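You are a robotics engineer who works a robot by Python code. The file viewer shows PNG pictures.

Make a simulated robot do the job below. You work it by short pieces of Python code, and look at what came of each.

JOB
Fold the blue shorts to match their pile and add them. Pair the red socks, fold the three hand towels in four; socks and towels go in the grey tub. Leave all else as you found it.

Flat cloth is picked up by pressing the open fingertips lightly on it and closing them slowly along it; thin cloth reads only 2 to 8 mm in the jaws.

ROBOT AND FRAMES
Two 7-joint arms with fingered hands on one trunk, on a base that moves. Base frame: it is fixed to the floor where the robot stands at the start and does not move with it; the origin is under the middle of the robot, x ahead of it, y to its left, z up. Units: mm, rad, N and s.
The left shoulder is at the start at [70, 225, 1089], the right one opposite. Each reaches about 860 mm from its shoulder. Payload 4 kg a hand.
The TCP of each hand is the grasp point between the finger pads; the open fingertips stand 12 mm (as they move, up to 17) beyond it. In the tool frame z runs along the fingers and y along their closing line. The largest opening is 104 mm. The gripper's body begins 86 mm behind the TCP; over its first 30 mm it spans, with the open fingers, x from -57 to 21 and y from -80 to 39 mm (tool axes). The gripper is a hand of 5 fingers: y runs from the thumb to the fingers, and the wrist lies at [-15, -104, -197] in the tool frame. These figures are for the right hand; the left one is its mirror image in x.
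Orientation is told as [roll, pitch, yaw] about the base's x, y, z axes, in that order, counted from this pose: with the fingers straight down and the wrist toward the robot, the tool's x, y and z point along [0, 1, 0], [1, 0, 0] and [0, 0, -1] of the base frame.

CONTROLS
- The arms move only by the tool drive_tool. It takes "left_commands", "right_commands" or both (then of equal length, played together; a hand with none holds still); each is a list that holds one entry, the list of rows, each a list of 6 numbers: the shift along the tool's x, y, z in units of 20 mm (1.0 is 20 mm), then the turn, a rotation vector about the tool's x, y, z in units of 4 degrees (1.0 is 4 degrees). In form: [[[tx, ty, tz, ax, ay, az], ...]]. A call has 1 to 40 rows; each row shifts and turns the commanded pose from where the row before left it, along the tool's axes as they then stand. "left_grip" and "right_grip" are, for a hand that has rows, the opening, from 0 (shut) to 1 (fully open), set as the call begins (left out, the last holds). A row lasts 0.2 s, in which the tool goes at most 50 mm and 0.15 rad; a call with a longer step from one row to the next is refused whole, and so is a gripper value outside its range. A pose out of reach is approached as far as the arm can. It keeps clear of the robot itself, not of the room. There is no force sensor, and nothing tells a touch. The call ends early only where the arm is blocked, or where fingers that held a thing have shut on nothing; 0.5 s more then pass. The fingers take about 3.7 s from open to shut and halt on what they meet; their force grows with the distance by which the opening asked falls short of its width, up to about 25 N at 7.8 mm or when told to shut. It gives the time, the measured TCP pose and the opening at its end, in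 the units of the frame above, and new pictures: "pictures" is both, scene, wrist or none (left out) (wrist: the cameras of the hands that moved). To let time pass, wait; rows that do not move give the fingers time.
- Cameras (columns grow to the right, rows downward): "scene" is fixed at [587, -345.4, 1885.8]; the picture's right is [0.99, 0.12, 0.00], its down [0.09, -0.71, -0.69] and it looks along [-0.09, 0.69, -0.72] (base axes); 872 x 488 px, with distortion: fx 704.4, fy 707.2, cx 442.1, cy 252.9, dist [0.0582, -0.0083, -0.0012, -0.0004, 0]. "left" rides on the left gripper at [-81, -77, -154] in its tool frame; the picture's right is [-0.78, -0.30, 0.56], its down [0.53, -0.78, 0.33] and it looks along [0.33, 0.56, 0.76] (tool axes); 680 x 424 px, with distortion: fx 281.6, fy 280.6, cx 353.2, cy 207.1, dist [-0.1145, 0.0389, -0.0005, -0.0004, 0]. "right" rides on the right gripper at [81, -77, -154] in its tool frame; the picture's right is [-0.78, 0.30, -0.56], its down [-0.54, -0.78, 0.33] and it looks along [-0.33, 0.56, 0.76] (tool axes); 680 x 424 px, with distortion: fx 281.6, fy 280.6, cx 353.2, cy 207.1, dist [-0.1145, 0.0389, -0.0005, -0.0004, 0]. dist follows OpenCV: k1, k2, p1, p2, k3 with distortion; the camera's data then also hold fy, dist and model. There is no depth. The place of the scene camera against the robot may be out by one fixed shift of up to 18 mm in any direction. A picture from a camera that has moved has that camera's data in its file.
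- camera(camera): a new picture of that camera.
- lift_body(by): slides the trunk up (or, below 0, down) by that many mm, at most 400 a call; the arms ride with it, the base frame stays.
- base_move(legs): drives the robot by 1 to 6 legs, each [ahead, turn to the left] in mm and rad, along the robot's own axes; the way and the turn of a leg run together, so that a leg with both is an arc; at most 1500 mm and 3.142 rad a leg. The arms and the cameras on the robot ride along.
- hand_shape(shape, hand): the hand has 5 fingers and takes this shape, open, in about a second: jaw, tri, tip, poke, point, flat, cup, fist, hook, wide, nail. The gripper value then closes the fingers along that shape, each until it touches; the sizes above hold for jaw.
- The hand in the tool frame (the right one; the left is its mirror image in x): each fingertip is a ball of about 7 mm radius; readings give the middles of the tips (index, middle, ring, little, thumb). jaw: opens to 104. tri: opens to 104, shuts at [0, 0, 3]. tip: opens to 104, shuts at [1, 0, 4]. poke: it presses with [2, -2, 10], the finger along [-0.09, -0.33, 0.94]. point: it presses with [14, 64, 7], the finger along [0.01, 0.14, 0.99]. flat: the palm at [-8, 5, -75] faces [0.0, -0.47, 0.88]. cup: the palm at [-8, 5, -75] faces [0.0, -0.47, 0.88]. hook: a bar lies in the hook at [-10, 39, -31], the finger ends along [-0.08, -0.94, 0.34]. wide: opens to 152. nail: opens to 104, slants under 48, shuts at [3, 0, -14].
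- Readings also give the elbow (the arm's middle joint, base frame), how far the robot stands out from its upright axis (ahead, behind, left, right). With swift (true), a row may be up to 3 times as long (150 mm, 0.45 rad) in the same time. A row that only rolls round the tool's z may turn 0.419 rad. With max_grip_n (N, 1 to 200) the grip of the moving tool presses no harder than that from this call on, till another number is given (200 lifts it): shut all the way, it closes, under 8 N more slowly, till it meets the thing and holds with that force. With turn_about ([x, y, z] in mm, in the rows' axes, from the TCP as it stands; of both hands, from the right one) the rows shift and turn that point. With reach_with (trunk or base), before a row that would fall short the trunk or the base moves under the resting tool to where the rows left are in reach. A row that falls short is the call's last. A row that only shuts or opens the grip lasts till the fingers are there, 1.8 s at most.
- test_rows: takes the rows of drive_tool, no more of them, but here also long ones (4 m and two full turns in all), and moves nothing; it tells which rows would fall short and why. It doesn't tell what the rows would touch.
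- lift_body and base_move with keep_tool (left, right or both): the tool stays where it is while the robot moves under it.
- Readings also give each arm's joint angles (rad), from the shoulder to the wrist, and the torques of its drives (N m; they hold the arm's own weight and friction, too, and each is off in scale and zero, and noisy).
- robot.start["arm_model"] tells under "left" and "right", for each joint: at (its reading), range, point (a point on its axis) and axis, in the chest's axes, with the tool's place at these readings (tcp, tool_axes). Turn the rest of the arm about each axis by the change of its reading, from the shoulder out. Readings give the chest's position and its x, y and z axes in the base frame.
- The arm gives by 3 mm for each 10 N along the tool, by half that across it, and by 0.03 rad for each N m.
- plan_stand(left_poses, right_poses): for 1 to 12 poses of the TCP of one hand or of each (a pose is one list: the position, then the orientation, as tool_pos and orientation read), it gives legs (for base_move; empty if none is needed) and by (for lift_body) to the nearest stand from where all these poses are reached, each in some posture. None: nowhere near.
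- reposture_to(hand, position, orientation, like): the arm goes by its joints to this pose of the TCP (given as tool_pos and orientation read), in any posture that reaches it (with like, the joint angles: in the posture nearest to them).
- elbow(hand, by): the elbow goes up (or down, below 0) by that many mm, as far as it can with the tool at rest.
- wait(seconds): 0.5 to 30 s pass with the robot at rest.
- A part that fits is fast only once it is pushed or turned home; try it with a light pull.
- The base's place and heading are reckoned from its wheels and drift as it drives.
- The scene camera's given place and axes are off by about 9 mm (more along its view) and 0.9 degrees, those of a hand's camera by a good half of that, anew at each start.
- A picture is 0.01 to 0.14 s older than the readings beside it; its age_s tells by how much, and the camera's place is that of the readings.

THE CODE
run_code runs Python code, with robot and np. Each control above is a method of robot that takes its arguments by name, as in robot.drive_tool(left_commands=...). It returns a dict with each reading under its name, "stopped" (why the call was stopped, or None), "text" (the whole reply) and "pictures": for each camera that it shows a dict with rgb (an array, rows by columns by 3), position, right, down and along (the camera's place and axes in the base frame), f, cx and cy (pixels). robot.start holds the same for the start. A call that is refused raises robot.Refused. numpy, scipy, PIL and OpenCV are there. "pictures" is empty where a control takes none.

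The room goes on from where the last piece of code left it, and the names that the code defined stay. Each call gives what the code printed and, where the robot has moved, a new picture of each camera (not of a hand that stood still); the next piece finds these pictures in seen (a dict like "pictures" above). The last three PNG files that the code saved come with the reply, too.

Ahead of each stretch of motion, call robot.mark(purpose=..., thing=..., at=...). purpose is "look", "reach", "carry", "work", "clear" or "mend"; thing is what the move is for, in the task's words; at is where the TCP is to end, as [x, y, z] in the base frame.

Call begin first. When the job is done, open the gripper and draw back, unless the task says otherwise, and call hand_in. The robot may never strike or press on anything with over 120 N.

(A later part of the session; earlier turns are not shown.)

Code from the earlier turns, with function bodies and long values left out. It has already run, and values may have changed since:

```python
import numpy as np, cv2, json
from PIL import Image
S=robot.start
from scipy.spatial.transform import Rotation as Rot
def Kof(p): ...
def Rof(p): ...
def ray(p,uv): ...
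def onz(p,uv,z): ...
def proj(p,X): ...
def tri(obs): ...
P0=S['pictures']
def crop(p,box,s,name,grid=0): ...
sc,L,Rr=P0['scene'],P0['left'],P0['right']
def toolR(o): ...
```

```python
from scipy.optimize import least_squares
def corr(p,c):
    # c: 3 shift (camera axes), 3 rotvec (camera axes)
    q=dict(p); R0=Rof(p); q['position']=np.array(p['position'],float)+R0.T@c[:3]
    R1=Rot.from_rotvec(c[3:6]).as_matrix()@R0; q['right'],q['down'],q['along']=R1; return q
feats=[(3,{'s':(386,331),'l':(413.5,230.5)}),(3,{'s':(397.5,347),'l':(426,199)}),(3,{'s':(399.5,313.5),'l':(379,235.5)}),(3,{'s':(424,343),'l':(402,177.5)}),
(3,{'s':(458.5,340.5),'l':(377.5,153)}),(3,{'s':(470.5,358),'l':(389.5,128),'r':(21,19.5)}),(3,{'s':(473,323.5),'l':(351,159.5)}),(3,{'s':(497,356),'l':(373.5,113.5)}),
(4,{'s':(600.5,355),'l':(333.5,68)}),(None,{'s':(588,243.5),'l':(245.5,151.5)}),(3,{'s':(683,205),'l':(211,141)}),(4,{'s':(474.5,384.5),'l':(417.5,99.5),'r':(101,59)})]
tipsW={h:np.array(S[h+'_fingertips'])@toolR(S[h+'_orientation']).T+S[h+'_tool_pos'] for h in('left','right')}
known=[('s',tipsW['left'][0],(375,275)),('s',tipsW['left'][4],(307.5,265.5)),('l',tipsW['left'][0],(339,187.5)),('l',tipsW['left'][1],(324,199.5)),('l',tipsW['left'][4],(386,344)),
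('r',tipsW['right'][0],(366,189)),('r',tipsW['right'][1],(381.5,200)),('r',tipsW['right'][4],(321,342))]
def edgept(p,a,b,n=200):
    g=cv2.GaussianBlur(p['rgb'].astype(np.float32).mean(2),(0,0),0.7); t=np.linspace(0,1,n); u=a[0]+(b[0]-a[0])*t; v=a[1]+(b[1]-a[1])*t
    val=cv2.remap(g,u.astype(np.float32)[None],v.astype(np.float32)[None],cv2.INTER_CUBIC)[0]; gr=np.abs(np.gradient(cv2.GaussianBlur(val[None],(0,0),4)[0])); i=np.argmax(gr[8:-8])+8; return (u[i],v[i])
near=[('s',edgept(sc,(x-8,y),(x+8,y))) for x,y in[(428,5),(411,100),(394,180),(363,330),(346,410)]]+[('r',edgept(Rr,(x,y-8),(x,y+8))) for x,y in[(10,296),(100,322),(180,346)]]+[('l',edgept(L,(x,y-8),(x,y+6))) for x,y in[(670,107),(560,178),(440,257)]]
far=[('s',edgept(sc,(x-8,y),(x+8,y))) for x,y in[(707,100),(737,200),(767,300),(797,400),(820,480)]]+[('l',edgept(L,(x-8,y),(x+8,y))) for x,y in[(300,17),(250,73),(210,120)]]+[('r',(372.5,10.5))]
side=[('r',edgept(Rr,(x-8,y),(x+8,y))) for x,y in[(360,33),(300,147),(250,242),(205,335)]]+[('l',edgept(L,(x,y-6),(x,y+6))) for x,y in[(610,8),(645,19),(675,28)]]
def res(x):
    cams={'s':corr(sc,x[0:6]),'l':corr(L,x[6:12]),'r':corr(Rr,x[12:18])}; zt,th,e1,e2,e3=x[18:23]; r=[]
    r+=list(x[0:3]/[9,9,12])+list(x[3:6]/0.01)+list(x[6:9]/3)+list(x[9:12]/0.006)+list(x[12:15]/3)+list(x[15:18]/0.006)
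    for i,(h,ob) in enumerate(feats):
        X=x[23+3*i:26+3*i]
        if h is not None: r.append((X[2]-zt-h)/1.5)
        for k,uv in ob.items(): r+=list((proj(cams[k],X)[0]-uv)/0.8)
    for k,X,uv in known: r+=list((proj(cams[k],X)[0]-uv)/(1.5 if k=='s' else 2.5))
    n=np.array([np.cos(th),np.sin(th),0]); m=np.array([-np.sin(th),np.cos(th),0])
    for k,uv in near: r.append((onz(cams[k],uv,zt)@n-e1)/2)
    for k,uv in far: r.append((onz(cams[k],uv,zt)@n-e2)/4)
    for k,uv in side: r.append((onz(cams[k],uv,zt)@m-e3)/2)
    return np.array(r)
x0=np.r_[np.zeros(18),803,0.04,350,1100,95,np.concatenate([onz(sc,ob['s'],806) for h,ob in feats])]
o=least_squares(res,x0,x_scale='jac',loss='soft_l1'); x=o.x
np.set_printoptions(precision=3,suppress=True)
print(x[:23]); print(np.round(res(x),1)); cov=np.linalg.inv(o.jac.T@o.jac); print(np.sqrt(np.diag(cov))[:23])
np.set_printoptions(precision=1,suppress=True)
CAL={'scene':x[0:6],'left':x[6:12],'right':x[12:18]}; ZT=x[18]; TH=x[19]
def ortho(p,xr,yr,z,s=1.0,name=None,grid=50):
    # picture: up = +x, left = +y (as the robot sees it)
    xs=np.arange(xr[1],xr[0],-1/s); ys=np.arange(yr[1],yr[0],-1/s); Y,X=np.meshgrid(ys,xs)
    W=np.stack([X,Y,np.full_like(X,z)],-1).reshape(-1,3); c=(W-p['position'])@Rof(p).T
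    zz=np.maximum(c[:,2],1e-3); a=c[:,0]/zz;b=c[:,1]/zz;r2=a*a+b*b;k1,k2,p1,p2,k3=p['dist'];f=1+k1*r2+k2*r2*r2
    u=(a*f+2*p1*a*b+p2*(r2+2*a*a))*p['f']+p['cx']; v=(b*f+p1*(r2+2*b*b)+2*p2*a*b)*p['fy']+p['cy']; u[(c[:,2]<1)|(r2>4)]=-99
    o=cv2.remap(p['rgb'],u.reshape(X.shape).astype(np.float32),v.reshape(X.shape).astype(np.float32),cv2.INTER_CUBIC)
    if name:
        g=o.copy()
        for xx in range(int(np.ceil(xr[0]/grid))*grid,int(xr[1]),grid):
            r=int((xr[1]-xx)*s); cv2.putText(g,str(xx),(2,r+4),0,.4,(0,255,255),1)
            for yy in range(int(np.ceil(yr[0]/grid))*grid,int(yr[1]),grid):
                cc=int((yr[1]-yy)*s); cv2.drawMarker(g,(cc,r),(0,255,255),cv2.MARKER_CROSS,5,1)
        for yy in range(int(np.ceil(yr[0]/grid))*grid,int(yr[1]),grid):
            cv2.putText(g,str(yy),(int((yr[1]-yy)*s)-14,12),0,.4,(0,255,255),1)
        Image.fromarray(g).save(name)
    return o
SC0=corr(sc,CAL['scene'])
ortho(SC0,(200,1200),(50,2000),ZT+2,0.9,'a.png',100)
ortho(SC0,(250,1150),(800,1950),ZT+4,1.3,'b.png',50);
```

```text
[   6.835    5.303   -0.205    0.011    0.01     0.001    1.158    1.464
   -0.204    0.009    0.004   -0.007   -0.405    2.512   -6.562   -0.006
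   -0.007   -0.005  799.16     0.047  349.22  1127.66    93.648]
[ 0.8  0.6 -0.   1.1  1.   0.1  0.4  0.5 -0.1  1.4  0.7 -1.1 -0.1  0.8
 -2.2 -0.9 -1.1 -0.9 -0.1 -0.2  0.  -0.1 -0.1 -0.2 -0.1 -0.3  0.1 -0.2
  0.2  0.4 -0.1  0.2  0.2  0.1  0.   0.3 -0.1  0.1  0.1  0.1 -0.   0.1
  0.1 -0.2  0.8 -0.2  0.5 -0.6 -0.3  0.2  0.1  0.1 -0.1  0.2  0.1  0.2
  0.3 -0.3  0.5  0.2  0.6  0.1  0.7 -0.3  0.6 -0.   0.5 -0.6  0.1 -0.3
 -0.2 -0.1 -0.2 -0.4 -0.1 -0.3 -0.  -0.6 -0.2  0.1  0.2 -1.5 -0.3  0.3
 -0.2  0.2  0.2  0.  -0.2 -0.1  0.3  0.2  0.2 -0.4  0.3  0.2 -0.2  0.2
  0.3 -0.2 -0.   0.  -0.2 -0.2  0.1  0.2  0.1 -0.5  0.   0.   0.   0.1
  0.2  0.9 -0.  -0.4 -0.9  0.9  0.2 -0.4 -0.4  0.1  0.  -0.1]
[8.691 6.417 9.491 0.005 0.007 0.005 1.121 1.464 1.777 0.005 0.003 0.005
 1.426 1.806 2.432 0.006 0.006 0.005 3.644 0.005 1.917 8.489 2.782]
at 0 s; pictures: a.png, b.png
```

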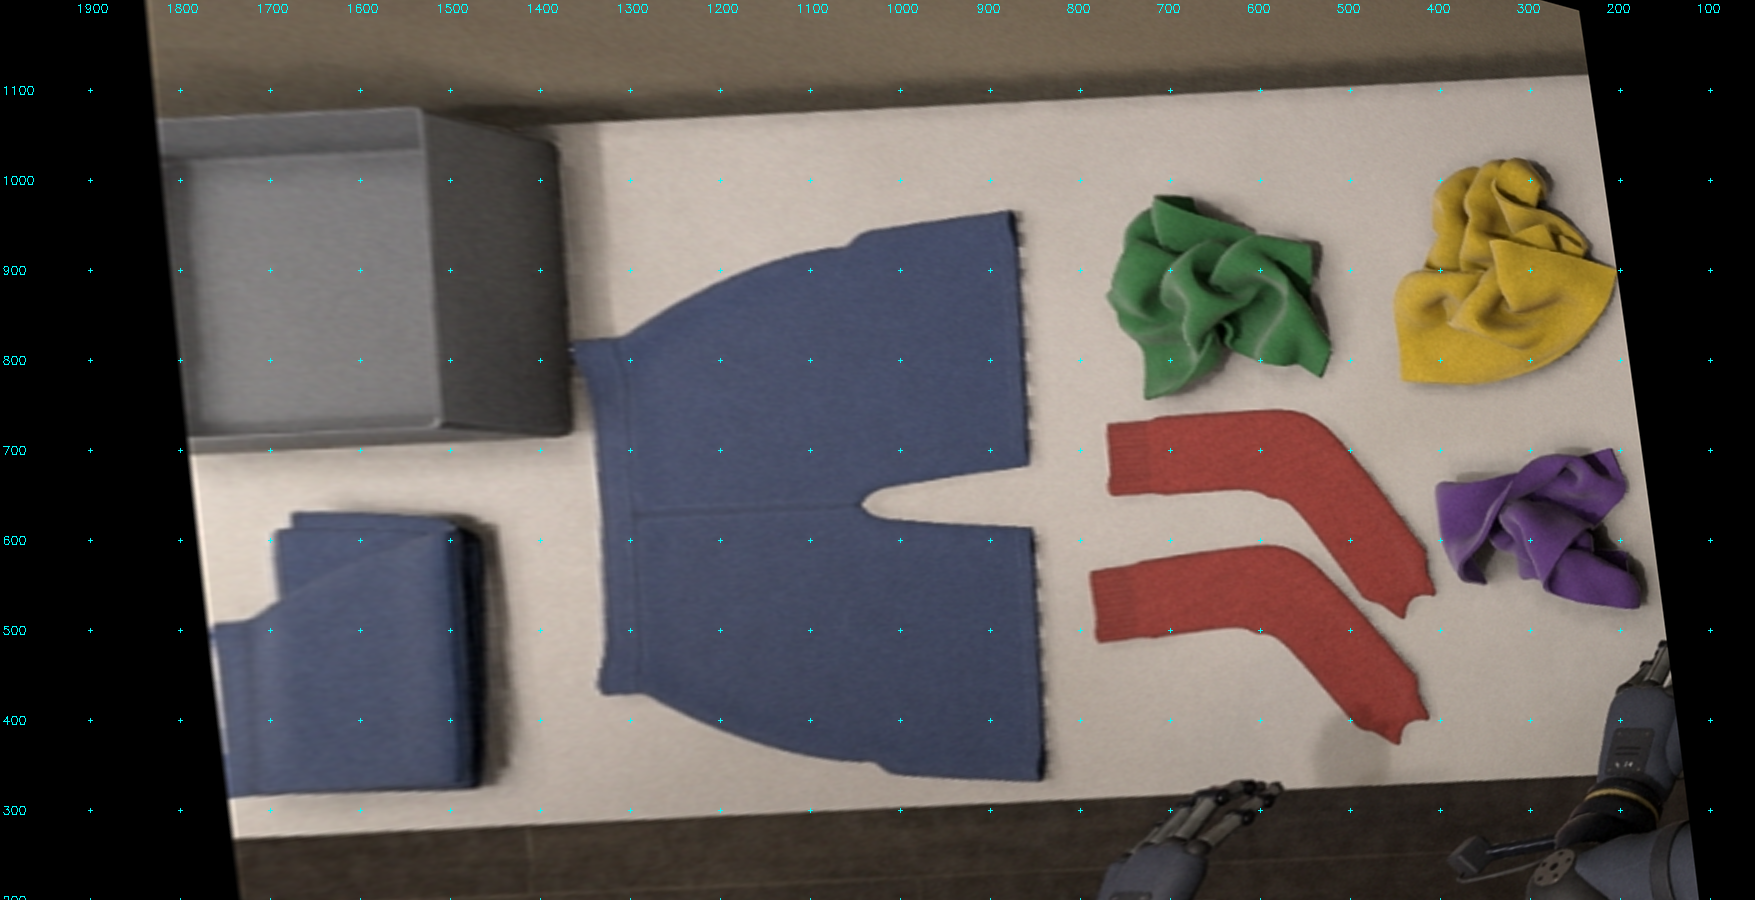

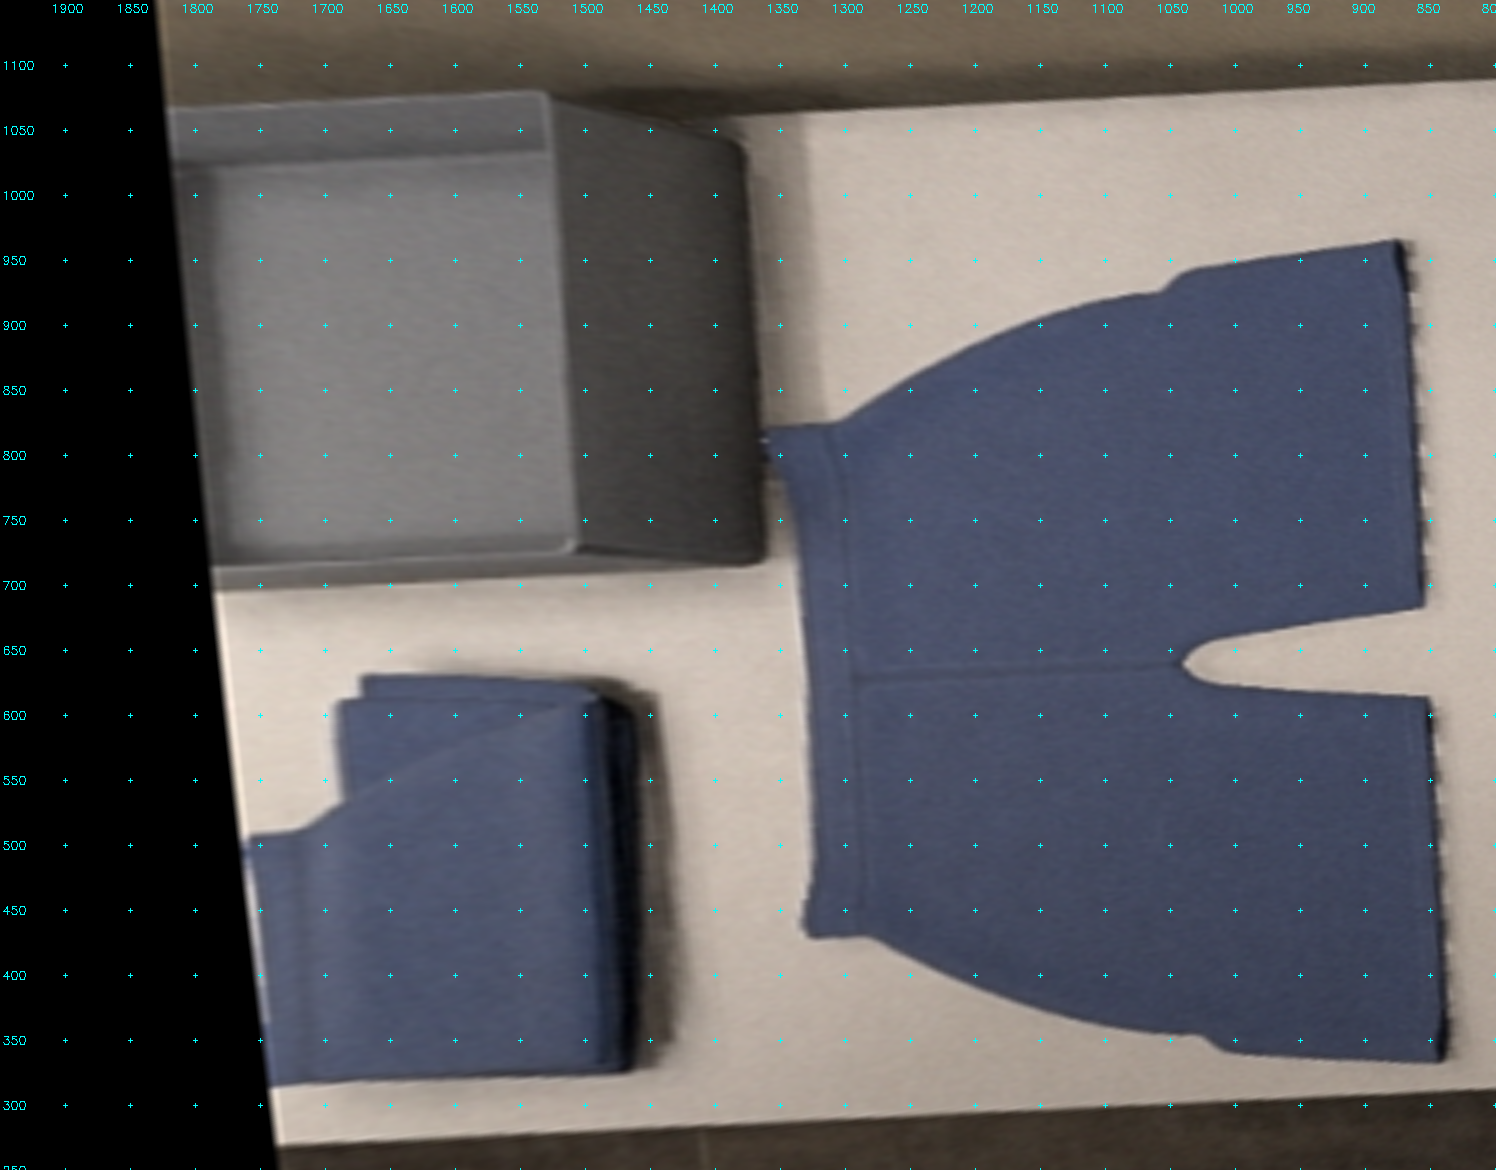

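```python
L0=corr(L,CAL['left']); R0=corr(Rr,CAL['right'])
print('leg foot near',onz(L0,(577,246),0),'other',onz(L0,(267,405),0))
print('base rim in L',[onz(L0,uv,z) for uv in[(625,315),(650,268),(650,385)] for z in(200,300)])
print('base rim in R',[onz(R0,uv,z) for uv in[(160,371),(235,410),(40,418)] for z in(200,300)])
g=lambda im:(255*(im/255.)**0.55).astype(np.uint8)
crop(g(sc['rgb']),(0,80,440,488),2.5,'a.png',20)
crop(g(L['rgb']),(0,0,680,424),2,'b.png',40)
for z in (700,800,900,1000): print(z,proj(SC0,[[0,0,z],[100,0,z],[150,0,z],[200,0,z]]).round().tolist())
print(robot.plan_stand(left_poses=[[430,1310,815,0,0,0],[810,1330,815,0,-0.4,0]],right_poses=[[350,860,815,0,0,0],[950,880,815,0,-0.4,0]]))
```

```text
leg foot near [383.4 166.4   0. ] other [ 312.  1733.6    0. ]
base rim in L [array([168.7, 217.8, 200. ]), array([174.8, 234. , 300. ]), array([238.6, 109.8, 200. ]), array([237.1, 137.8, 300. ]), array([ 38.5, 272. , 200. ]), array([ 58.7, 282.4, 300. ])]
base rim in R [array([262. ,  85.4, 200. ]), array([272. ,  92.5, 300. ]), array([ 233.3, -136.1,  200. ]), array([ 246.5, -104.6,  300. ]), array([135.7, 234.9, 200. ]), array([159.7, 225.5, 300. ])]
700 [[108.0, 570.0], [168.0, 577.0], [199.0, 581.0], [229.0, 585.0]]
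800 [[85.0, 545.0], [150.0, 553.0], [182.0, 557.0], [215.0, 561.0]]
900 [[59.0, 517.0], [128.0, 525.0], [163.0, 529.0], [198.0, 534.0]]
1000 [[28.0, 485.0], [103.0, 493.0], [140.0, 498.0], [178.0, 502.0]]
{'stopped': None, 'text': 'legs: [[0.0, 1.272], [1020.1, 0.0], [0.0, -1.011]]\nby: 200.0', 'legs': [[0.0, 1.272], [1020.1, 0.0], [0.0, -1.011]], 'by': 200.0, 'pictures': {}}
at 0 s; pictures: scene, a.png, b.png
```

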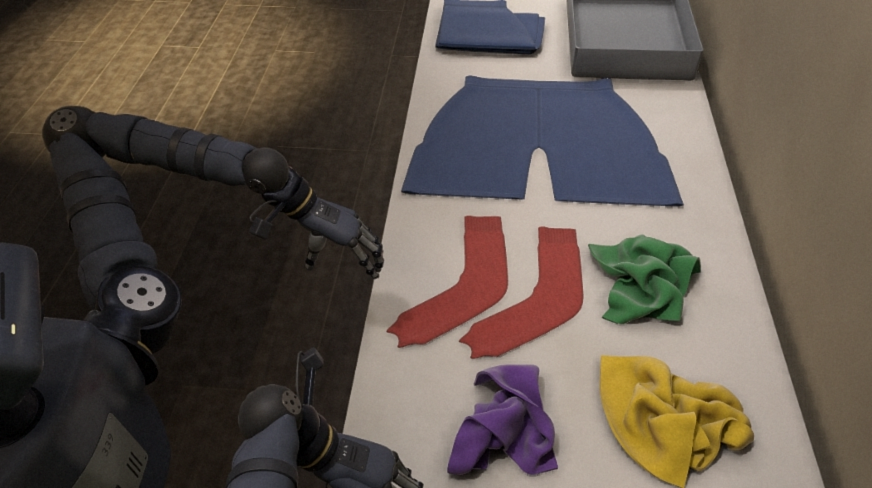

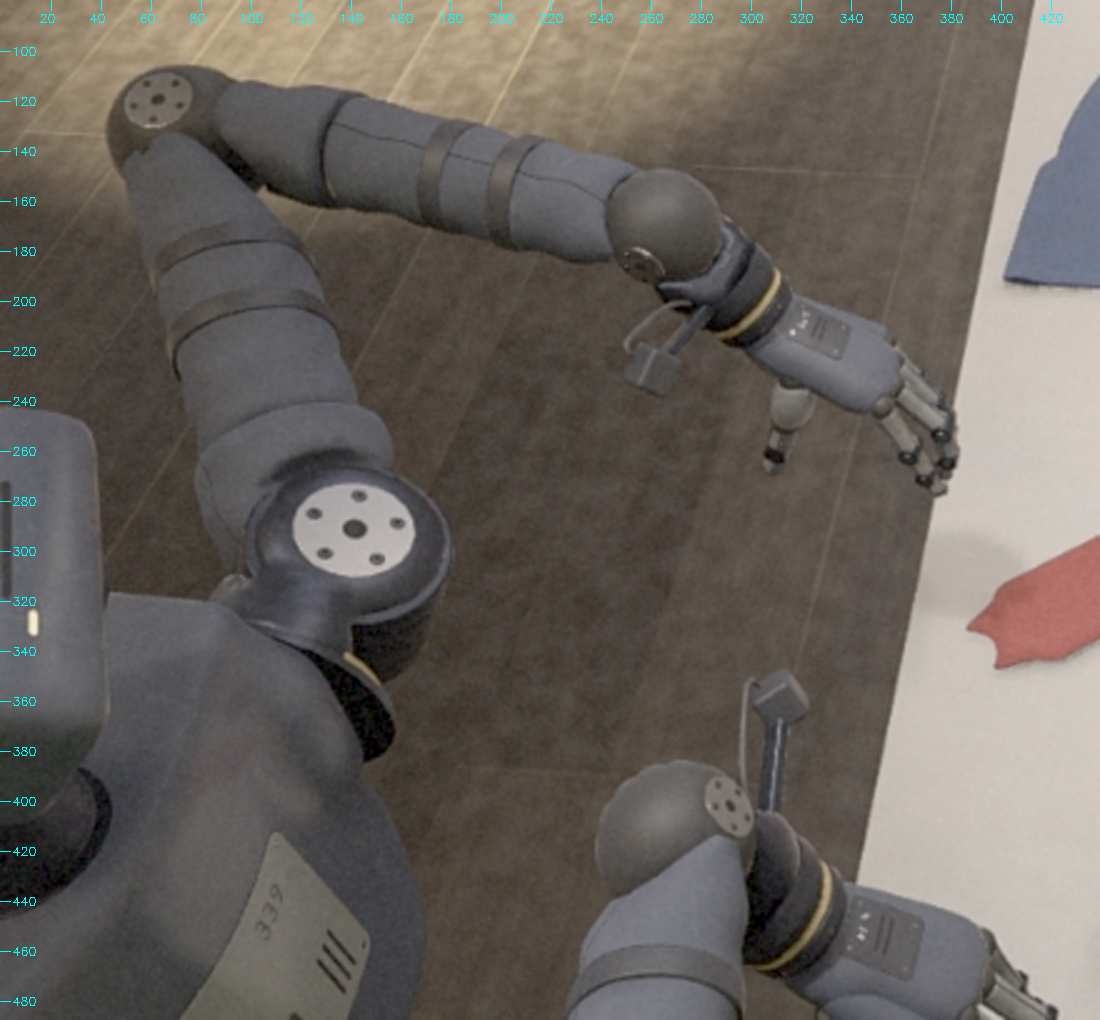

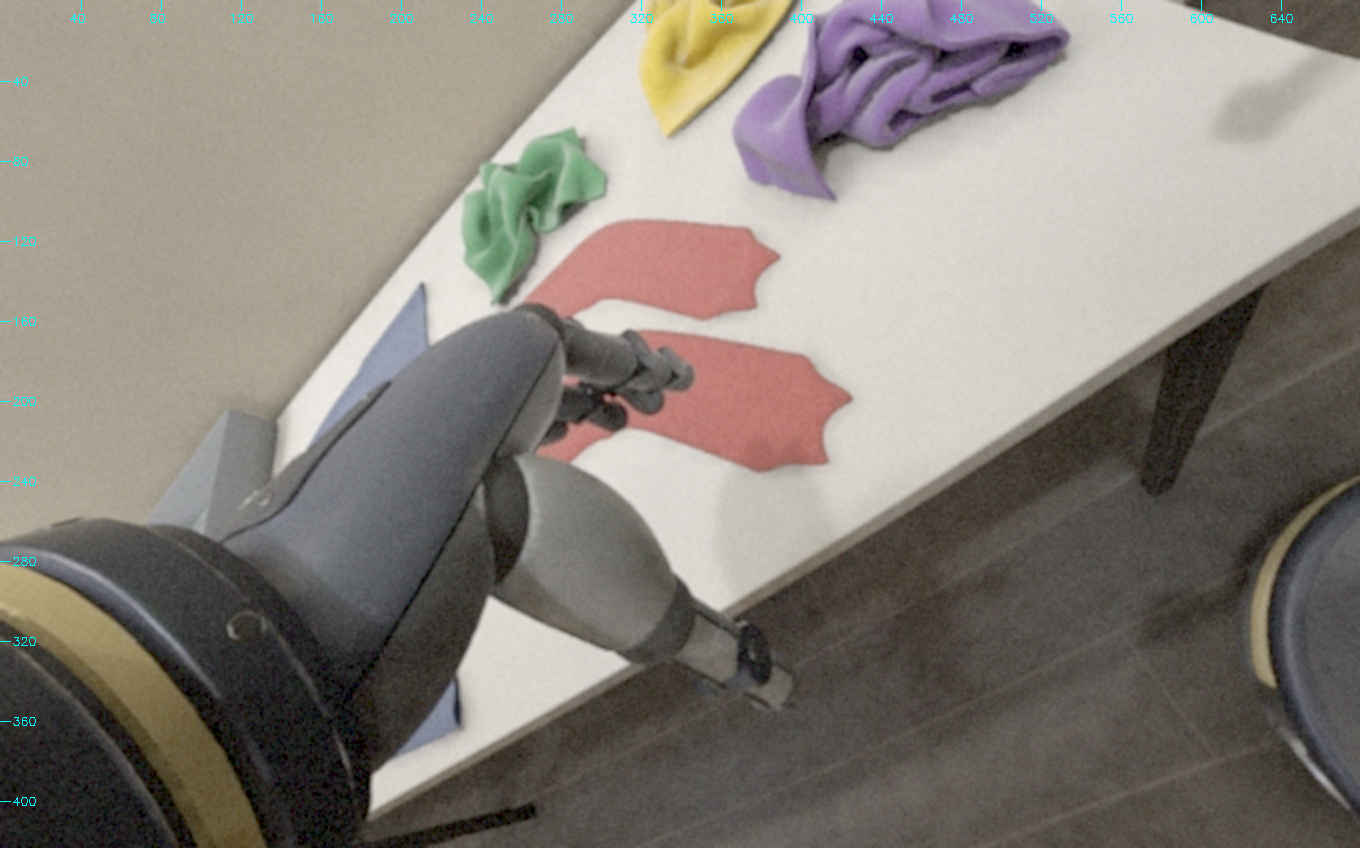

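```python
AM=S['arm_model']
def fk(h,q,full=False):
    m=AM[h]; Rm=np.eye(3); t=np.zeros(3); pts=[]
    for i in range(7):
        a=np.array(m['axis'][i]); p=np.array(m['point'][i]); pts.append(Rm@p+t)
        Ri=Rot.from_rotvec(a/np.linalg.norm(a)*(q[i]-m['at'][i])).as_matrix()
        t=Rm@(p-Ri@p)+t; Rm=Rm@Ri
    P=Rm@np.array(m['tcp'])+t; Rt=Rm@np.array(m['tool_axes']).T
    return (P,Rt,pts) if full else (P,Rt)
def ik(h,P,Rt,q0,w=0.3):
    lo,hi=np.array(AM[h]['range']).T; mid=(lo+hi)/2
    def f(q):
        p,r=fk(h,q); return np.r_[(p-P),200*Rot.from_matrix(r@Rt.T).as_rotvec(),w*(q-q0),w*2*((q-mid)/(hi-lo)*2)**3]
    o=least_squares(f,np.clip(q0,lo+.02,hi-.02),bounds=(lo+.01,hi-.01),max_nfev=60); return o.x,np.linalg.norm(o.fun[:6])
# table frame: u across the table, v along it
Rtab=Rot.from_euler('z',TH).as_matrix()
def T2W(p): return Rtab@np.array(p,float)
def W2T(p): return Rtab.T@np.array(p,float)
def cam2T(p):
    q=dict(p)
    for k in('position','right','down','along'): q[k]=Rtab.T@np.array(p[k],float)
    return q
ST=cam2T(SC0)
ortho(ST,(300,1150),(750,1800),ZT+4,1.4,'a.png',50)
def stand_ik(h,stand,P,o,q0):
    Rb=Rot.from_euler('z',stand[2]).as_matrix(); Pc=Rb.T@(np.array(P,float)-[stand[0],stand[1],stand[3]])
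    q,e=ik(h,Pc,Rb.T@toolR(o),np.array(q0)); return q,e,fk(h,q,True)[2][3]
np.set_printoptions(precision=2,suppress=True)
for h,seq in(('left',[([520,1270,950],[0,0,0]),([510,1255,812],[0,0,0]),([690,1255,1000],[0,-.3,0]),([875,1255,820],[0,-.6,0])]),('right',[([480,860,950],[0,0,0]),([385,850,812],[0,0,0]),([690,850,1100],[0,-.3,0]),([995,850,820],[0,-.6,0])])):
    q=S[h+'_joint angles']
    for P,o in seq:
        q,e,el=stand_ik(h,(140,1040,0,1130),P,o,q); print(h,P,q,round(e,1),el)
```

```text
left [520, 1270, 950] [ 0.64  0.91 -0.38  2.5   0.96 -1.93  0.97] 22.1 [ 209.19  481.65 -154.71]
left [510, 1255, 812] [-0.03  0.7  -0.32  2.5   0.3  -1.62  0.72] 8.1 [  81.05  431.7  -257.59]
left [690, 1255, 1000] [ 0.76  0.68 -0.46  2.21  0.5  -1.68  0.71] 0.0 [ 263.91  425.57 -177.08]
left [875, 1255, 820] [ 0.61  0.44 -0.6   1.42 -0.09 -0.66  0.8 ] 0.0 [ 255.75  356.72 -239.47]
right [480, 860, 950] [ 2.52  0.75 -2.43  2.5  -1.78  1.02 -1.49] 47.8 [ 228.14 -439.51  195.77]
right [385, 850, 812] [ 1.23  0.62 -2.05  2.5  -2.65  1.87 -1.13] 91.6 [ 329.78 -401.58 -103.24]
right [690, 850, 1100] [ 1.87  0.95 -1.48  2.12 -2.12  1.4  -1.94] 0.0 [ 267.95 -482.36   62.81]
right [995, 850, 820] [ 1.47  0.1  -2.56  0.55 -2.85  0.3  -0.87] 10.2 [ 395.92 -247.98  -49.97]
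at 0 s; pictures: a.png
```

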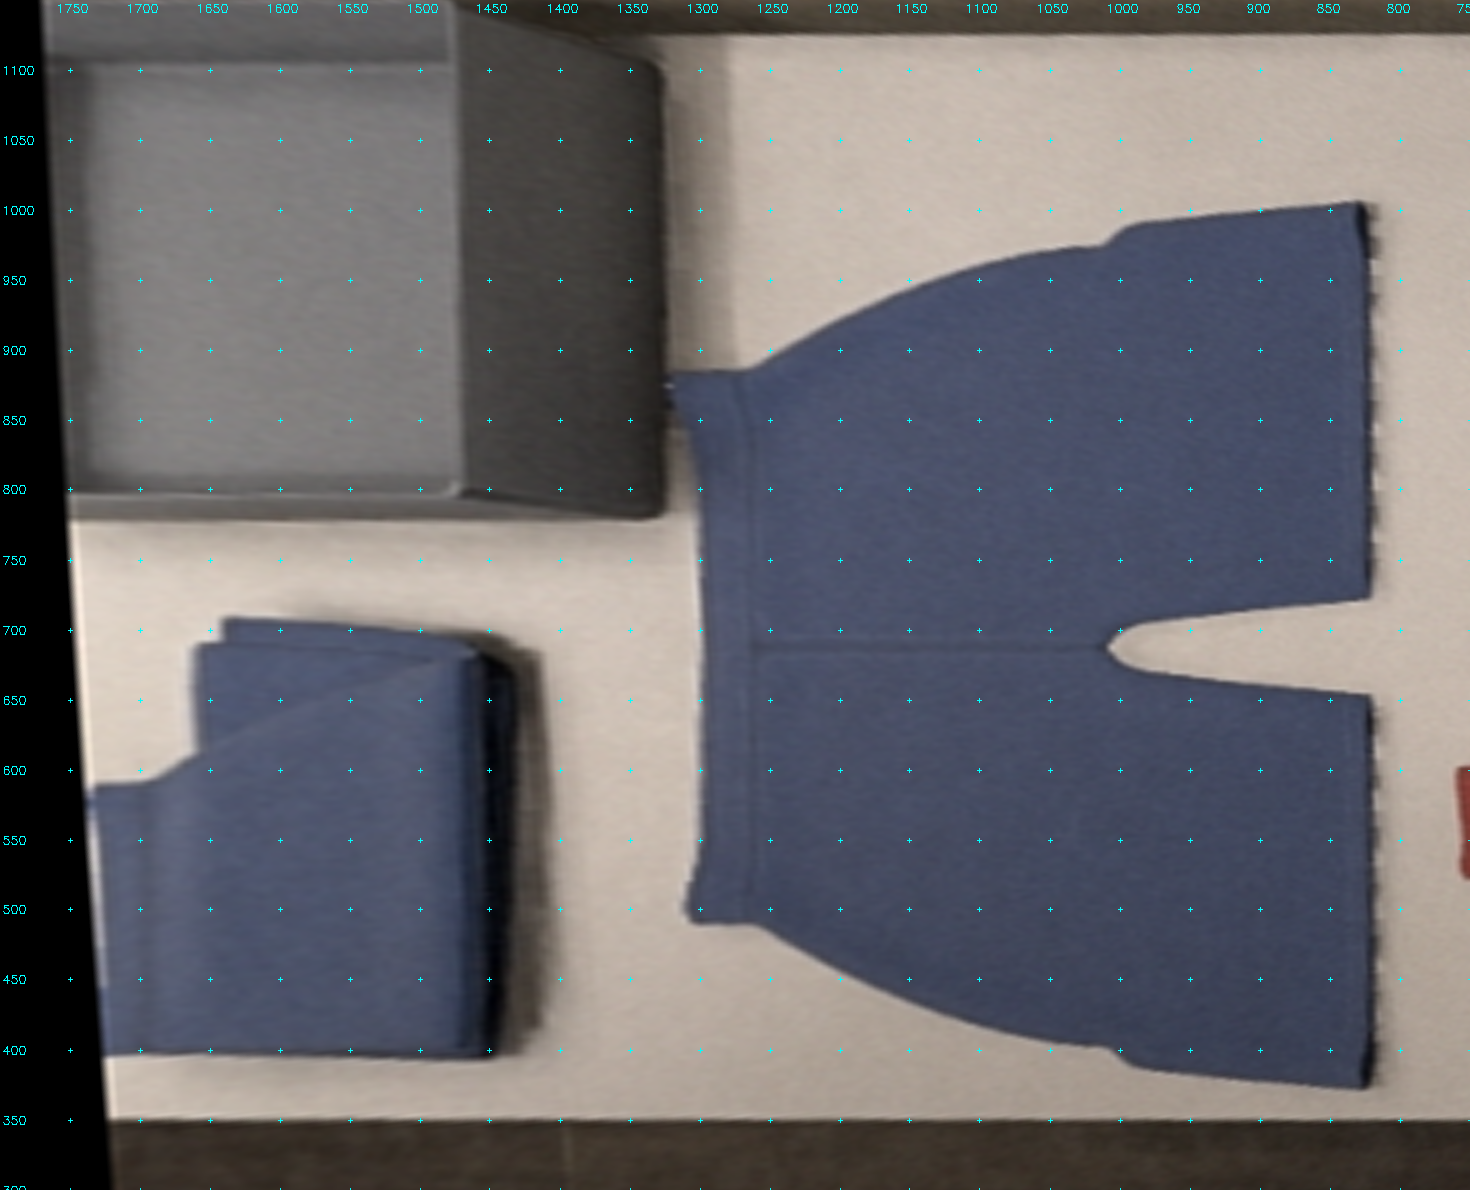

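```python
ql=np.array(S['left_joint angles'])
print(fk('left',ql)[0],fk('right',ql)[0]); print(fk('right',ql)[1])
# fast analytic-ish IK: damped least squares with joint-centering in the null space
def fkJ(h,q):
    m=AM[h]; Rm=np.eye(3); t=np.zeros(3); ps=[];ax=[]
    for i in range(7):
        a=AX[h][i]; p=PT[h][i]; ps.append(Rm@p+t); ax.append(Rm@a)
        th=q[i]-m['at'][i]; K=KK[h][i]; Ri=np.eye(3)+np.sin(th)*K+(1-np.cos(th))*K@K
        t=Rm@(p-Ri@p)+t; Rm=Rm@Ri
    P=Rm@np.array(m['tcp'])+t; Rt=Rm@np.array(m['tool_axes']).T; ax=np.array(ax); ps=np.array(ps)
    return P,Rt,np.vstack([np.cross(ax,P-ps).T,200*ax.T]),ps
AX={h:[np.array(a)/np.linalg.norm(a) for a in AM[h]['axis']] for h in AM}; PT={h:[np.array(a) for a in AM[h]['point']] for h in AM}
KK={h:[np.array([[0,-a[2],a[1]],[a[2],0,-a[0]],[-a[1],a[0],0]]) for a in AX[h]] for h in AM}
LO,HI=np.array(AM['left']['range']).T
QN=np.array([0.6,0.9,-0.7,1.7,0.5,-1.0,0.5])
def ik(h,P,Rt,q0,n=80):
    q=np.array(q0,float); mid=(LO+HI)/2
    for it in range(n):
        p,r,J,ps=fkJ(h,q); e=np.r_[P-p,200*cv2.Rodrigues(Rt@r.T)[0].ravel()]
        s=(q-mid)/(HI-LO)*2; W=np.diag(1/(1+30*s**12))
        Jp=W@J.T@np.linalg.inv(J@W@J.T+100*np.eye(6)); g=-0.5*s**7+0.03*(QN-q)
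        if ps[3][2]<-200: g[1]+=0.002*(-200-ps[3][2])
        dq=Jp@e+((np.eye(7)-Jp@J)@g if it<n-12 else 0); dq*=min(1,0.3/np.abs(dq).max()); q=np.clip(q+dq,LO+.05,HI-.05)
    p,r,J,ps=fkJ(h,q); return q,np.linalg.norm(np.r_[P-p,200*cv2.Rodrigues(Rt@r.T)[0].ravel()])
def chk(stand,seqs,verbose=True):
    worst=0
    for h,seq in seqs.items():
        q=QN
        for P,o in seq:
            q,e,el=stand_ik(h,stand,P,o,q); worst=max(worst,e)
            if verbose: print(h,P,o,q,round(e,1),'elbow z',round(el[2]+stand[3]))
    return worst
F1={'left':[([510,1255,812],[0,0,0]),([690,1255,1000],[0,-.1,0]),([875,1255,825],[0,-.3,0])],'right':[([390,850,812],[0,0,0]),([690,850,1100],[0,-.1,0]),([995,850,825],[0,-.4,0])]}
for u in (120,150):
  for v in (1000,1080,1160):
    for a in (0,.15,.3):
        print(u,v,a,[round(chk((u,v,a,z),F1,False)) for z in(1150,1200,1250)])
```

```text
[ 302.47  449.05 -121.19] [ 302.53 -449.25 -121.55]
[[-0.  1.  0.]
 [ 1.  0. -0.]
 [-0.  0. -1.]]
code8:24: RuntimeWarning: divide by zero encountered in scalar divide
  dq=Jp@e+((np.eye(7)-Jp@J)@g if it<n-12 else 0); dq*=min(1,0.3/np.abs(dq).max()); q=np.clip(q+dq,LO+.05,HI-.05)
120 1000 0 [112, 46, 54]
120 1000 0.15 [155, 73, 23]
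120 1000 0.3 [188, 92, 12]
120 1080 0 [153, 65, 51]
120 1080 0.15 [193, 86, 22]
120 1080 0.3 [201, 267, 333]
120 1160 0 [105, 37, 64]
120 1160 0.15 [271, 328, 387]
120 1160 0.3 [108, 33, 34]
150 1000 0 [141, 65, 26]
150 1000 0.15 [174, 85, 6]
150 1000 0.3 [187, 94, 14]
150 1080 0 [193, 87, 24]
150 1080 0.15 [236, 98, 10]
150 1080 0.3 [195, 230, 9]
150 1160 0 [302, 48, 30]
150 1160 0.15 [223, 288, 351]
150 1160 0.3 [165, 34, 0]
at 0 s; pictures: none, as the robot has not moved
```

```python
from scipy.interpolate import PchipInterpolator
from scipy.spatial.transform import Slerp
OD=np.array([0.,0.,TH])   # table frame -> robot's reckoned base frame (shift x,y, turn)
def Rz(a): return Rot.from_euler('z',a).as_matrix()
def T2W(p): return Rz(OD[2])@np.array(p,float)+[OD[0],OD[1],0]
def W2T(p): return Rz(OD[2]).T@(np.array(p,float)-[OD[0],OD[1],0])
RB=np.array([[0,1,0],[1,0,0],[0,0,-1.]]).T
def eul(Rt): return Rot.from_matrix(Rt@RB.T).as_euler('xyz')
LAST=dict(S); CMD={}
def upd(r,reset=()):
    for k,v in r.items():
        if k not in('pictures','text'): LAST[k]=v
    for h in reset: CMD[h]=(np.array(LAST[h+'_tool_pos'],float),toolR(LAST[h+'_orientation']))
    return r
upd(S,('left','right'))
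def pose(h): return W2T(LAST[h+'_tool_pos']),eul(Rz(OD[2]).T@toolR(LAST[h+'_orientation']))
def cpose(h): return W2T(CMD[h][0]),eul(Rz(OD[2]).T@CMD[h][1])
def standT():
    x,y,a=LAST['robot x, y, heading']; p=W2T([x,y,0]); return np.array([p[0],p[1],a-OD[2],LAST['chest position'][2]])
def show(hs=('left','right')):
    for h in hs:
        p,o=pose(h); print(h,'at',p.round(1),o.round(2),'cmd',cpose(h)[0].round(1),'open',LAST[h+'_opening'],'q',np.round(LAST[h+'_joint angles'],2),'elbow',W2T(LAST[h+'_elbow']).round())
    print('stand',standT().round(2),'t',LAST['clock'],'stopped',LAST['stopped'])
def mark(purpose,thing,at): robot.mark(purpose=purpose,thing=thing,at=[round(float(a),1) for a in T2W(at)])
def mkrows(paths,speed=38,rspeed=0.12,start=None):
    # paths: hand -> list of (pos, euler or matrix or None[, speed]) in the table frame, same count for both hands
    st=start or CMD; n=len(next(iter(paths.values()))); Ps={};Rs={}
    for h,w in paths.items():
        assert len(w)==n
        Ps[h]=[st[h][0]];Rs[h]=[st[h][1]]
        for e in w:
            Ps[h].append(T2W(e[0]) if e[0] is not None else Ps[h][-1])
            o=e[1]; Rs[h].append(Rs[h][-1] if o is None else Rz(OD[2])@(toolR(o) if np.ndim(o)==1 else o))
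    s=[0]
    for i in range(n):
        c=0.3
        for h,w in paths.items():
            sp=w[i][2] if len(w[i])>2 else speed
            c=max(c,np.linalg.norm(Ps[h][i+1]-Ps[h][i])/sp,Rot.from_matrix(Rs[h][i].T@Rs[h][i+1]).magnitude()/rspeed)
        s.append(s[-1]+c)
    s=np.array(s); N=max(1,int(np.ceil(s[-1]+(0.8 if s[-1]>3 else 0))))
    while True:
        w=np.ones(N)
        if N>3: w[0]=w[-1]=0.6
        t=np.clip(np.r_[0,np.cumsum(w)]/w.sum()*s[-1],0,s[-1]); rows={};ok=True;tr={}
        for h in paths:
            P=PchipInterpolator(s,np.array(Ps[h]))(t) if n>1 else Ps[h][0]+np.outer(t/s[-1],Ps[h][1]-Ps[h][0])
            Rm=Slerp(s,Rot.from_matrix(np.array(Rs[h])))(t).as_matrix(); rr=[]
            for i in range(N):
                d=Rm[i].T@(P[i+1]-P[i]); a=Rot.from_matrix(Rm[i].T@Rm[i+1]).as_rotvec()
                if np.linalg.norm(d)>49 or np.linalg.norm(a)>0.147: ok=False
                rr.append([float(z) for z in np.r_[d/20,a/np.radians(4)]])
            rows[h]=rr; tr[h]=(P,Rm)
        if ok: return rows,tr
        N+=1
def test(paths,**k):
    rows,tr=mkrows(paths,**k)
    print(robot.test_rows(**{h+'_commands':[r[:40]] for h,r in rows.items()})['text'])
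PICS={}
def cam(name,p=None):
    p=p or robot.camera(camera=name)['pictures'][name]
    q=corr(p,CAL[name])
    if name=='scene': 
        q=dict(ST); q['rgb']=p['rgb']; return q
    q['position']=W2T(q['position'])
    for k in('right','down','along'): q[k]=Rz(OD[2]).T@q[k]
    return q
def go(paths,grip={},speed=38,rspeed=0.12,**kw):
    rows,tr=mkrows(paths,speed,rspeed); N=len(next(iter(rows.values())))
    for i in range(0,N,40):
        a={h+'_commands':[r[i:i+40]] for h,r in rows.items()}
        if i==0: a.update({h+'_grip':float(np.clip(g/104.,0,1)) for h,g in grip.items()})
        r=upd(robot.drive_tool(**a,**kw))
        for h in rows: j=min(N,i+40); CMD[h]=(tr[h][0][j],tr[h][1][j])
        if r['stopped'] or 'short' in r['text']:
            print(r['text']); upd(r,tuple(rows)); raise RuntimeError('stopped: %s'%r['stopped'])
    return r
def base(legs,**kw):
    r=upd(robot.base_move(legs=[[float(a),float(b)] for a,b in legs],**kw),('left','right'))
    if r['stopped']: print(r['text']); raise RuntimeError(r['stopped'])
    return r
def lift(by,**kw):
    r=upd(robot.lift_body(by=float(by),**kw),('left','right'))
    if r['stopped']: print(r['text'])
    return r
qr,e=ik('right',np.array([410,-220,-190.]),toolR([0,0,0]),QN); print(qr,e,fk('right',qr,True)[2][3])
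mark('reach','blue shorts',[400,850,1060])
lift(160)
r=upd(robot.reposture_to(hand='right',position=[410,-220,1060],orientation=[0,0,0],like=[float(a) for a in qr]),('right',)); print(r['text'])
go({'left':[(W2T([420,190,1060]),[0,0,-TH])]},grip={'left':50})
show(); print(LAST['stands out'])
```

```text
[ 1.32  1.2  -1.26  2.46  0.96 -1.5   1.28] 20.484509566952305 [ 203.16 -526.46  -28.01]
clock: 7.1
left_tool_pos: [302.8, 449.1, 1127.6]
left_orientation: [0.002, 0.0, -0.002]
left_opening: 103.7
left_shape: jaw
left_fingertips: [[-5.9, 57.9, 2.9], [10.8, 58.9, 3.6], [28.0, 60.1, -0.2], [42.2, 57.1, -19.5], [0.0, -59.1, 1.7]]
left_joint angles: [1.119, 2.297, -1.056, 2.36, 1.792, -0.836, 0.166]
left_joint torques: [-0.53, 4.12, 6.4, -2.82, -0.12, 0.89, 0.02]
left_elbow: [-111.0, 483.0, 1348.0]
right_tool_pos: [411.6, -220.1, 1060.2]
right_orientation: [0.005, -0.002, 0.0]
right_opening: 103.7
right_shape: jaw
right_fingertips: [[5.7, 58.0, 2.6], [-10.8, 58.6, 4.4], [-28.4, 59.0, -0.4], [-42.8, 57.0, -19.3], [0.2, -59.0, 2.3]]
right_joint angles: [1.15, 1.18, -1.073, 2.512, 0.946, -1.552, 1.237]
right_joint torques: [8.6, 3.03, 5.69, 2.01, -0.92, 0.31, -0.2]
right_elbow: [203.0, -523.0, 1200.0]
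trunk travel left (down, up): [-744.0, 196.0]
robot x, y, heading: [1.4, -0.9, -0.003]
stands out: [490.0, 270.0, 560.0, 590.0]
chest position: [0.1, -0.0, 1248.8]
chest axes: [[1.0, 0.0, -0.0001], [0.0, 1.0, 0.0], [0.0001, 0.0, 1.0]]
clock: 8.3
left_tool_pos: [340.8, 367.8, 1107.5]
left_orientation: [0.003, -0.002, 0.0]
left_opening: 54.3
left_shape: jaw
left_fingertips: [[-5.1, 34.1, 4.4], [10.8, 34.2, 4.3], [26.2, 33.8, 0.0], [41.8, 36.0, -12.3], [-0.2, -34.8, 3.2]]
left_joint angles: [0.93, 2.066, -0.846, 2.515, 1.445, -0.887, 0.707]
left_joint torques: [1.5, 4.7, 5.82, -3.04, -0.46, 0.56, 0.02]
left_elbow: [-37.0, 522.0, 1345.0]
left hand out of reach, approached as far as the arm can: row 4 (row 4: joint 4 at its end (1 is at the shoulder); short by 37.0 mm and 0.0 rad)
right_tool_pos: [410.5, -220.3, 1060.5]
right_orientation: [0.003, -0.002, 0.004]
right_opening: 103.7
right_shape: jaw
right_fingertips: [[5.7, 58.0, 2.6], [-10.8, 58.6, 4.4], [-28.4, 59.0, -0.4], [-42.8, 57.0, -19.3], [0.2, -59.0, 2.3]]
right_joint angles: [1.15, 1.182, -1.073, 2.512, 0.946, -1.552, 1.236]
right_joint torques: [8.66, 3.77, 5.78, 1.45, -0.88, 0.41, -0.11]
right_elbow: [203.0, -524.0, 1200.0]
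left joints allow a turn about the tool's z of: [2.443, 0.0]
trunk travel left (down, up): [-744.0, 196.0]
robot x, y, heading: [1.4, -0.9, -0.003]
stands out: [490.0, 270.0, 600.0, 590.0]
chest position: [-0.9, -0.2, 1248.8]
chest axes: [[1.0, 0.0001, 0.0008], [-0.0001, 1.0, 0.0001], [-0.0008, -0.0001, 1.0]]
Traceback (most recent call last):
  File "code9", line 91, in <module>
    go({'left':[(W2T([420,190,1060]),[0,0,-TH])]},grip={'left':50})
    ~~^^^^^^^^^^^^^^^^^^^^^^^^^^^^^^^^^^^^^^^^^^^^^^^^^^^^^^^^^^^^^
  File "code9", line 77, in go
    print(r['text']); upd(r,tuple(rows)); raise RuntimeError('stopped: %s'%r['stopped'])
                                          ^^^^^^^^^^^^^^^^^^^^^^^^^^^^^^^^^^^^^^^^^^^^^^
RuntimeError: stopped: None
at 8 s; pictures: scene, right, left
```

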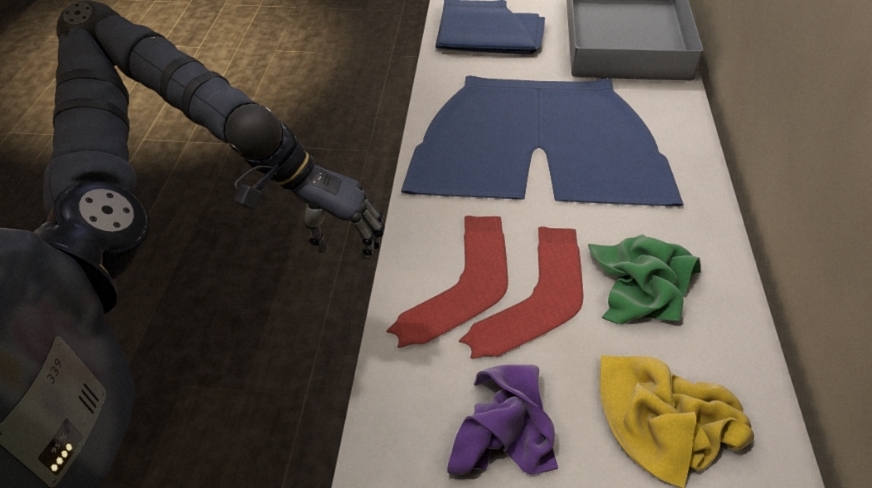

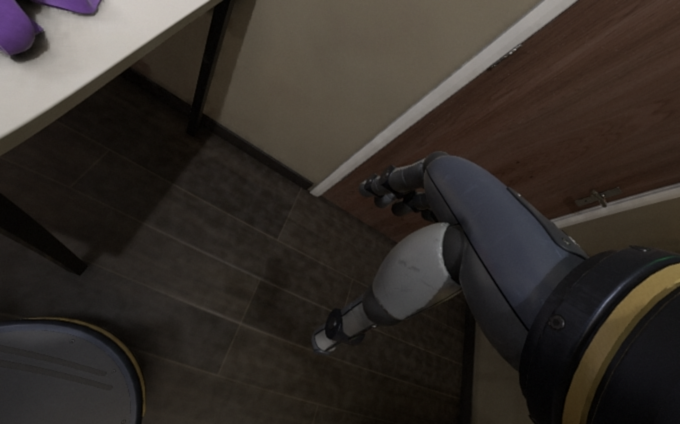

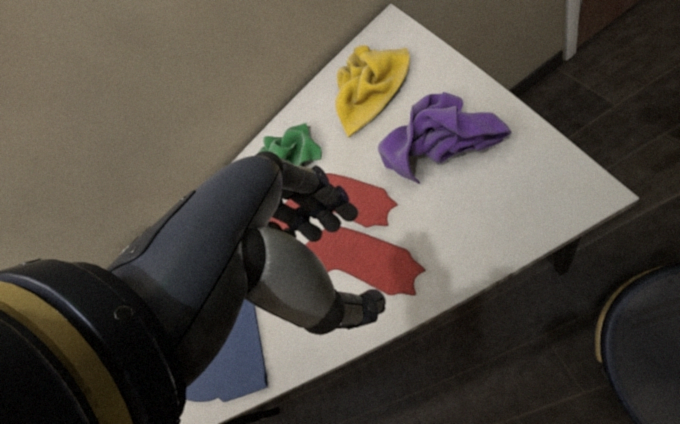

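```python
print('room corner',onz(cam('right',seen['right']),(470,320),0),onz(cam('right',seen['right']),(466,420),0))
rows,tr=mkrows({'left':[(W2T([440,330,1070]),[0,0,-TH]),(W2T([460,200,1040]),None)]})
r=robot.test_rows(left_commands=[rows['left']]); print(r)
rows,tr=mkrows({'left':[(W2T([300,200,1040]),None)]})
r=robot.test_rows(left_commands=[rows['left']]); print(r)
LOG=[('left',seen['left'],None)]
```

```text
room corner [  923.85 -1828.93     0.  ] [  334.36 -1844.91     0.  ]
{'stopped': None, 'text': 'every row is in reach\nleft fingertips at the last pose, as now bent (base frame): [[494.0, 194.0, 1035.0], [494.0, 211.0, 1035.0], [494.0, 227.0, 1039.0], [496.0, 242.0, 1051.0], [426.0, 200.0, 1037.0]]', 'every row is in reach': '', 'left fingertips at the last pose, as now bent (base frame)': [[494.0, 194.0, 1035.0], [494.0, 211.0, 1035.0], [494.0, 227.0, 1039.0], [496.0, 242.0, 1051.0], [426.0, 200.0, 1037.0]], 'pictures': {}}
{'stopped': None, 'text': 'left hand would fall short: row 1, 2, 3, 4, 5, 6 (row 1: joint 4 at its end (1 is at the shoulder); short by 21.0 mm and 0.0 rad; the last pose is in reach with the trunk moved by -250.0 mm; with reach_with the robot looks for a place from which the rows are in reach)\nleft fingertips at the last pose, as now bent (base frame): [[334.0, 194.0, 1036.0], [334.0, 211.0, 1036.0], [334.0, 227.0, 1040.0], [336.0, 242.0, 1052.0], [266.0, 200.0, 1038.0]]', 'left hand would fall short': 'row 1, 2, 3, 4, 5, 6 (row 1: joint 4 at its end (1 is at the shoulder); short by 21.0 mm and 0.0 rad; the last pose is in reach with the trunk moved by -250.0 mm; with reach_with the robot looks for a place from which the rows are in reach)', 'left fingertips at the last pose, as now bent (base frame)': [[334.0, 194.0, 1036.0], [334.0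, 211.0, 1036.0], [334.0, 227.0, 1040.0], [336.0, 242.0, 1052.0], [266.0, 200.0, 1038.0]], 'pictures': {}}
at 8 s; pictures: scene
```

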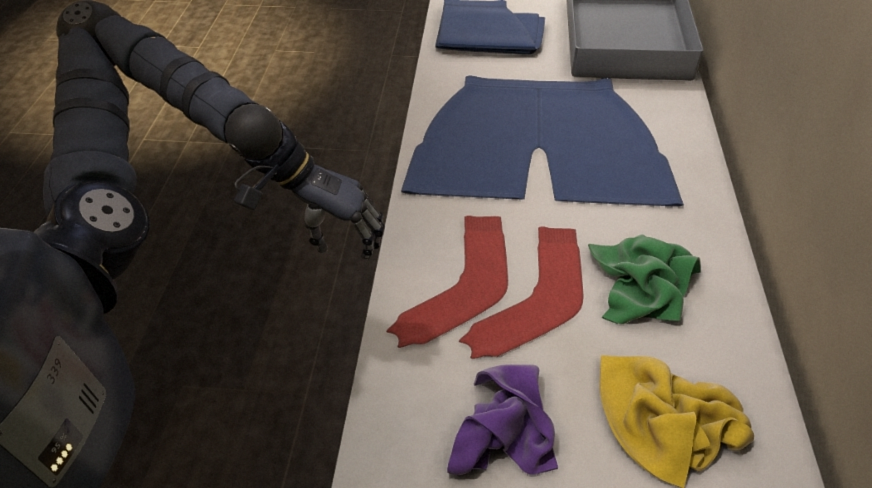

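```python
import warnings; warnings.filterwarnings('ignore')
H=np.pi/2
F1={'left':[([510,1255,900],[0,0,0]),([510,1255,812],[0,0,0]),([600,1255,920],[0,-.1,0]),([690,1255,980],[0,-.1,0]),([875,1255,830],[0,-.35,0])],
'right':[([390,850,900],[0,0,0]),([390,850,812],[0,0,0]),([540,850,940],[0,-.1,0]),([690,850,1030],[0,-.1,0]),([990,850,830],[0,-.4,0])]}
F2={'left':[([720,1030,900],[.3,0,-H]),([720,1030,815],[.3,0,-H]),([650,1150,1150],[.1,0,-H]),([425,1690,1130],[0,0,-H]),([425,1560,970],[0,.2,-H]),([425,1440,860],[0,.4,-H])],
'right':[([940,1030,900],[-.4,0,H]),([940,1030,815],[-.4,0,H]),([870,1150,1150],[-.1,0,H]),([645,1690,1130],[0,-.3,H]),([645,1560,970],[0,-.4,H]),([645,1440,860],[0,-.5,H])]}
for u in (130,150):
  for v in (1200,1250,1300):
    for a in (.1,.2,.3):
        print(u,v,a,[(round(chk((u,v,a,z),F1,False)),round(chk((u,v,a,z),F2,False))) for z in(1130,1190,1250)])
```

```text
130 1200 0.1 [(148, 214), (131, 240), (56, 307)]
130 1200 0.2 [(118, 182), (126, 231), (51, 179)]
130 1200 0.3 [(107, 154), (108, 130), (73, 136)]
130 1250 0.1 [(68, 152), (45, 134), (53, 118)]
130 1250 0.2 [(41, 138), (37, 177), (64, 224)]
130 1250 0.3 [(53, 242), (94, 268), (128, 312)]
130 1300 0.1 [(19, 126), (44, 224), (61, 201)]
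130 1300 0.2 [(34, 257), (91, 288), (119, 222)]
130 1300 0.3 [(180, 307), (194, 334), (175, 366)]
150 1200 0.1 [(143, 204), (145, 297), (65, 286)]
150 1200 0.2 [(121, 227), (132, 240), (56, 230)]
150 1200 0.3 [(125, 108), (109, 104), (40, 108)]
150 1250 0.1 [(63, 226), (54, 191), (25, 137)]
150 1250 0.2 [(47, 97), (42, 117), (12, 102)]
150 1250 0.3 [(40, 165), (44, 241), (139, 176)]
150 1300 0.1 [(25, 105), (19, 127), (57, 136)]
150 1300 0.2 [(10, 191), (30, 171), (120, 185)]
150 1300 0.3 [(165, 281), (132, 307), (199, 346)]
at 8 s; pictures: none, as the robot has not moved
```

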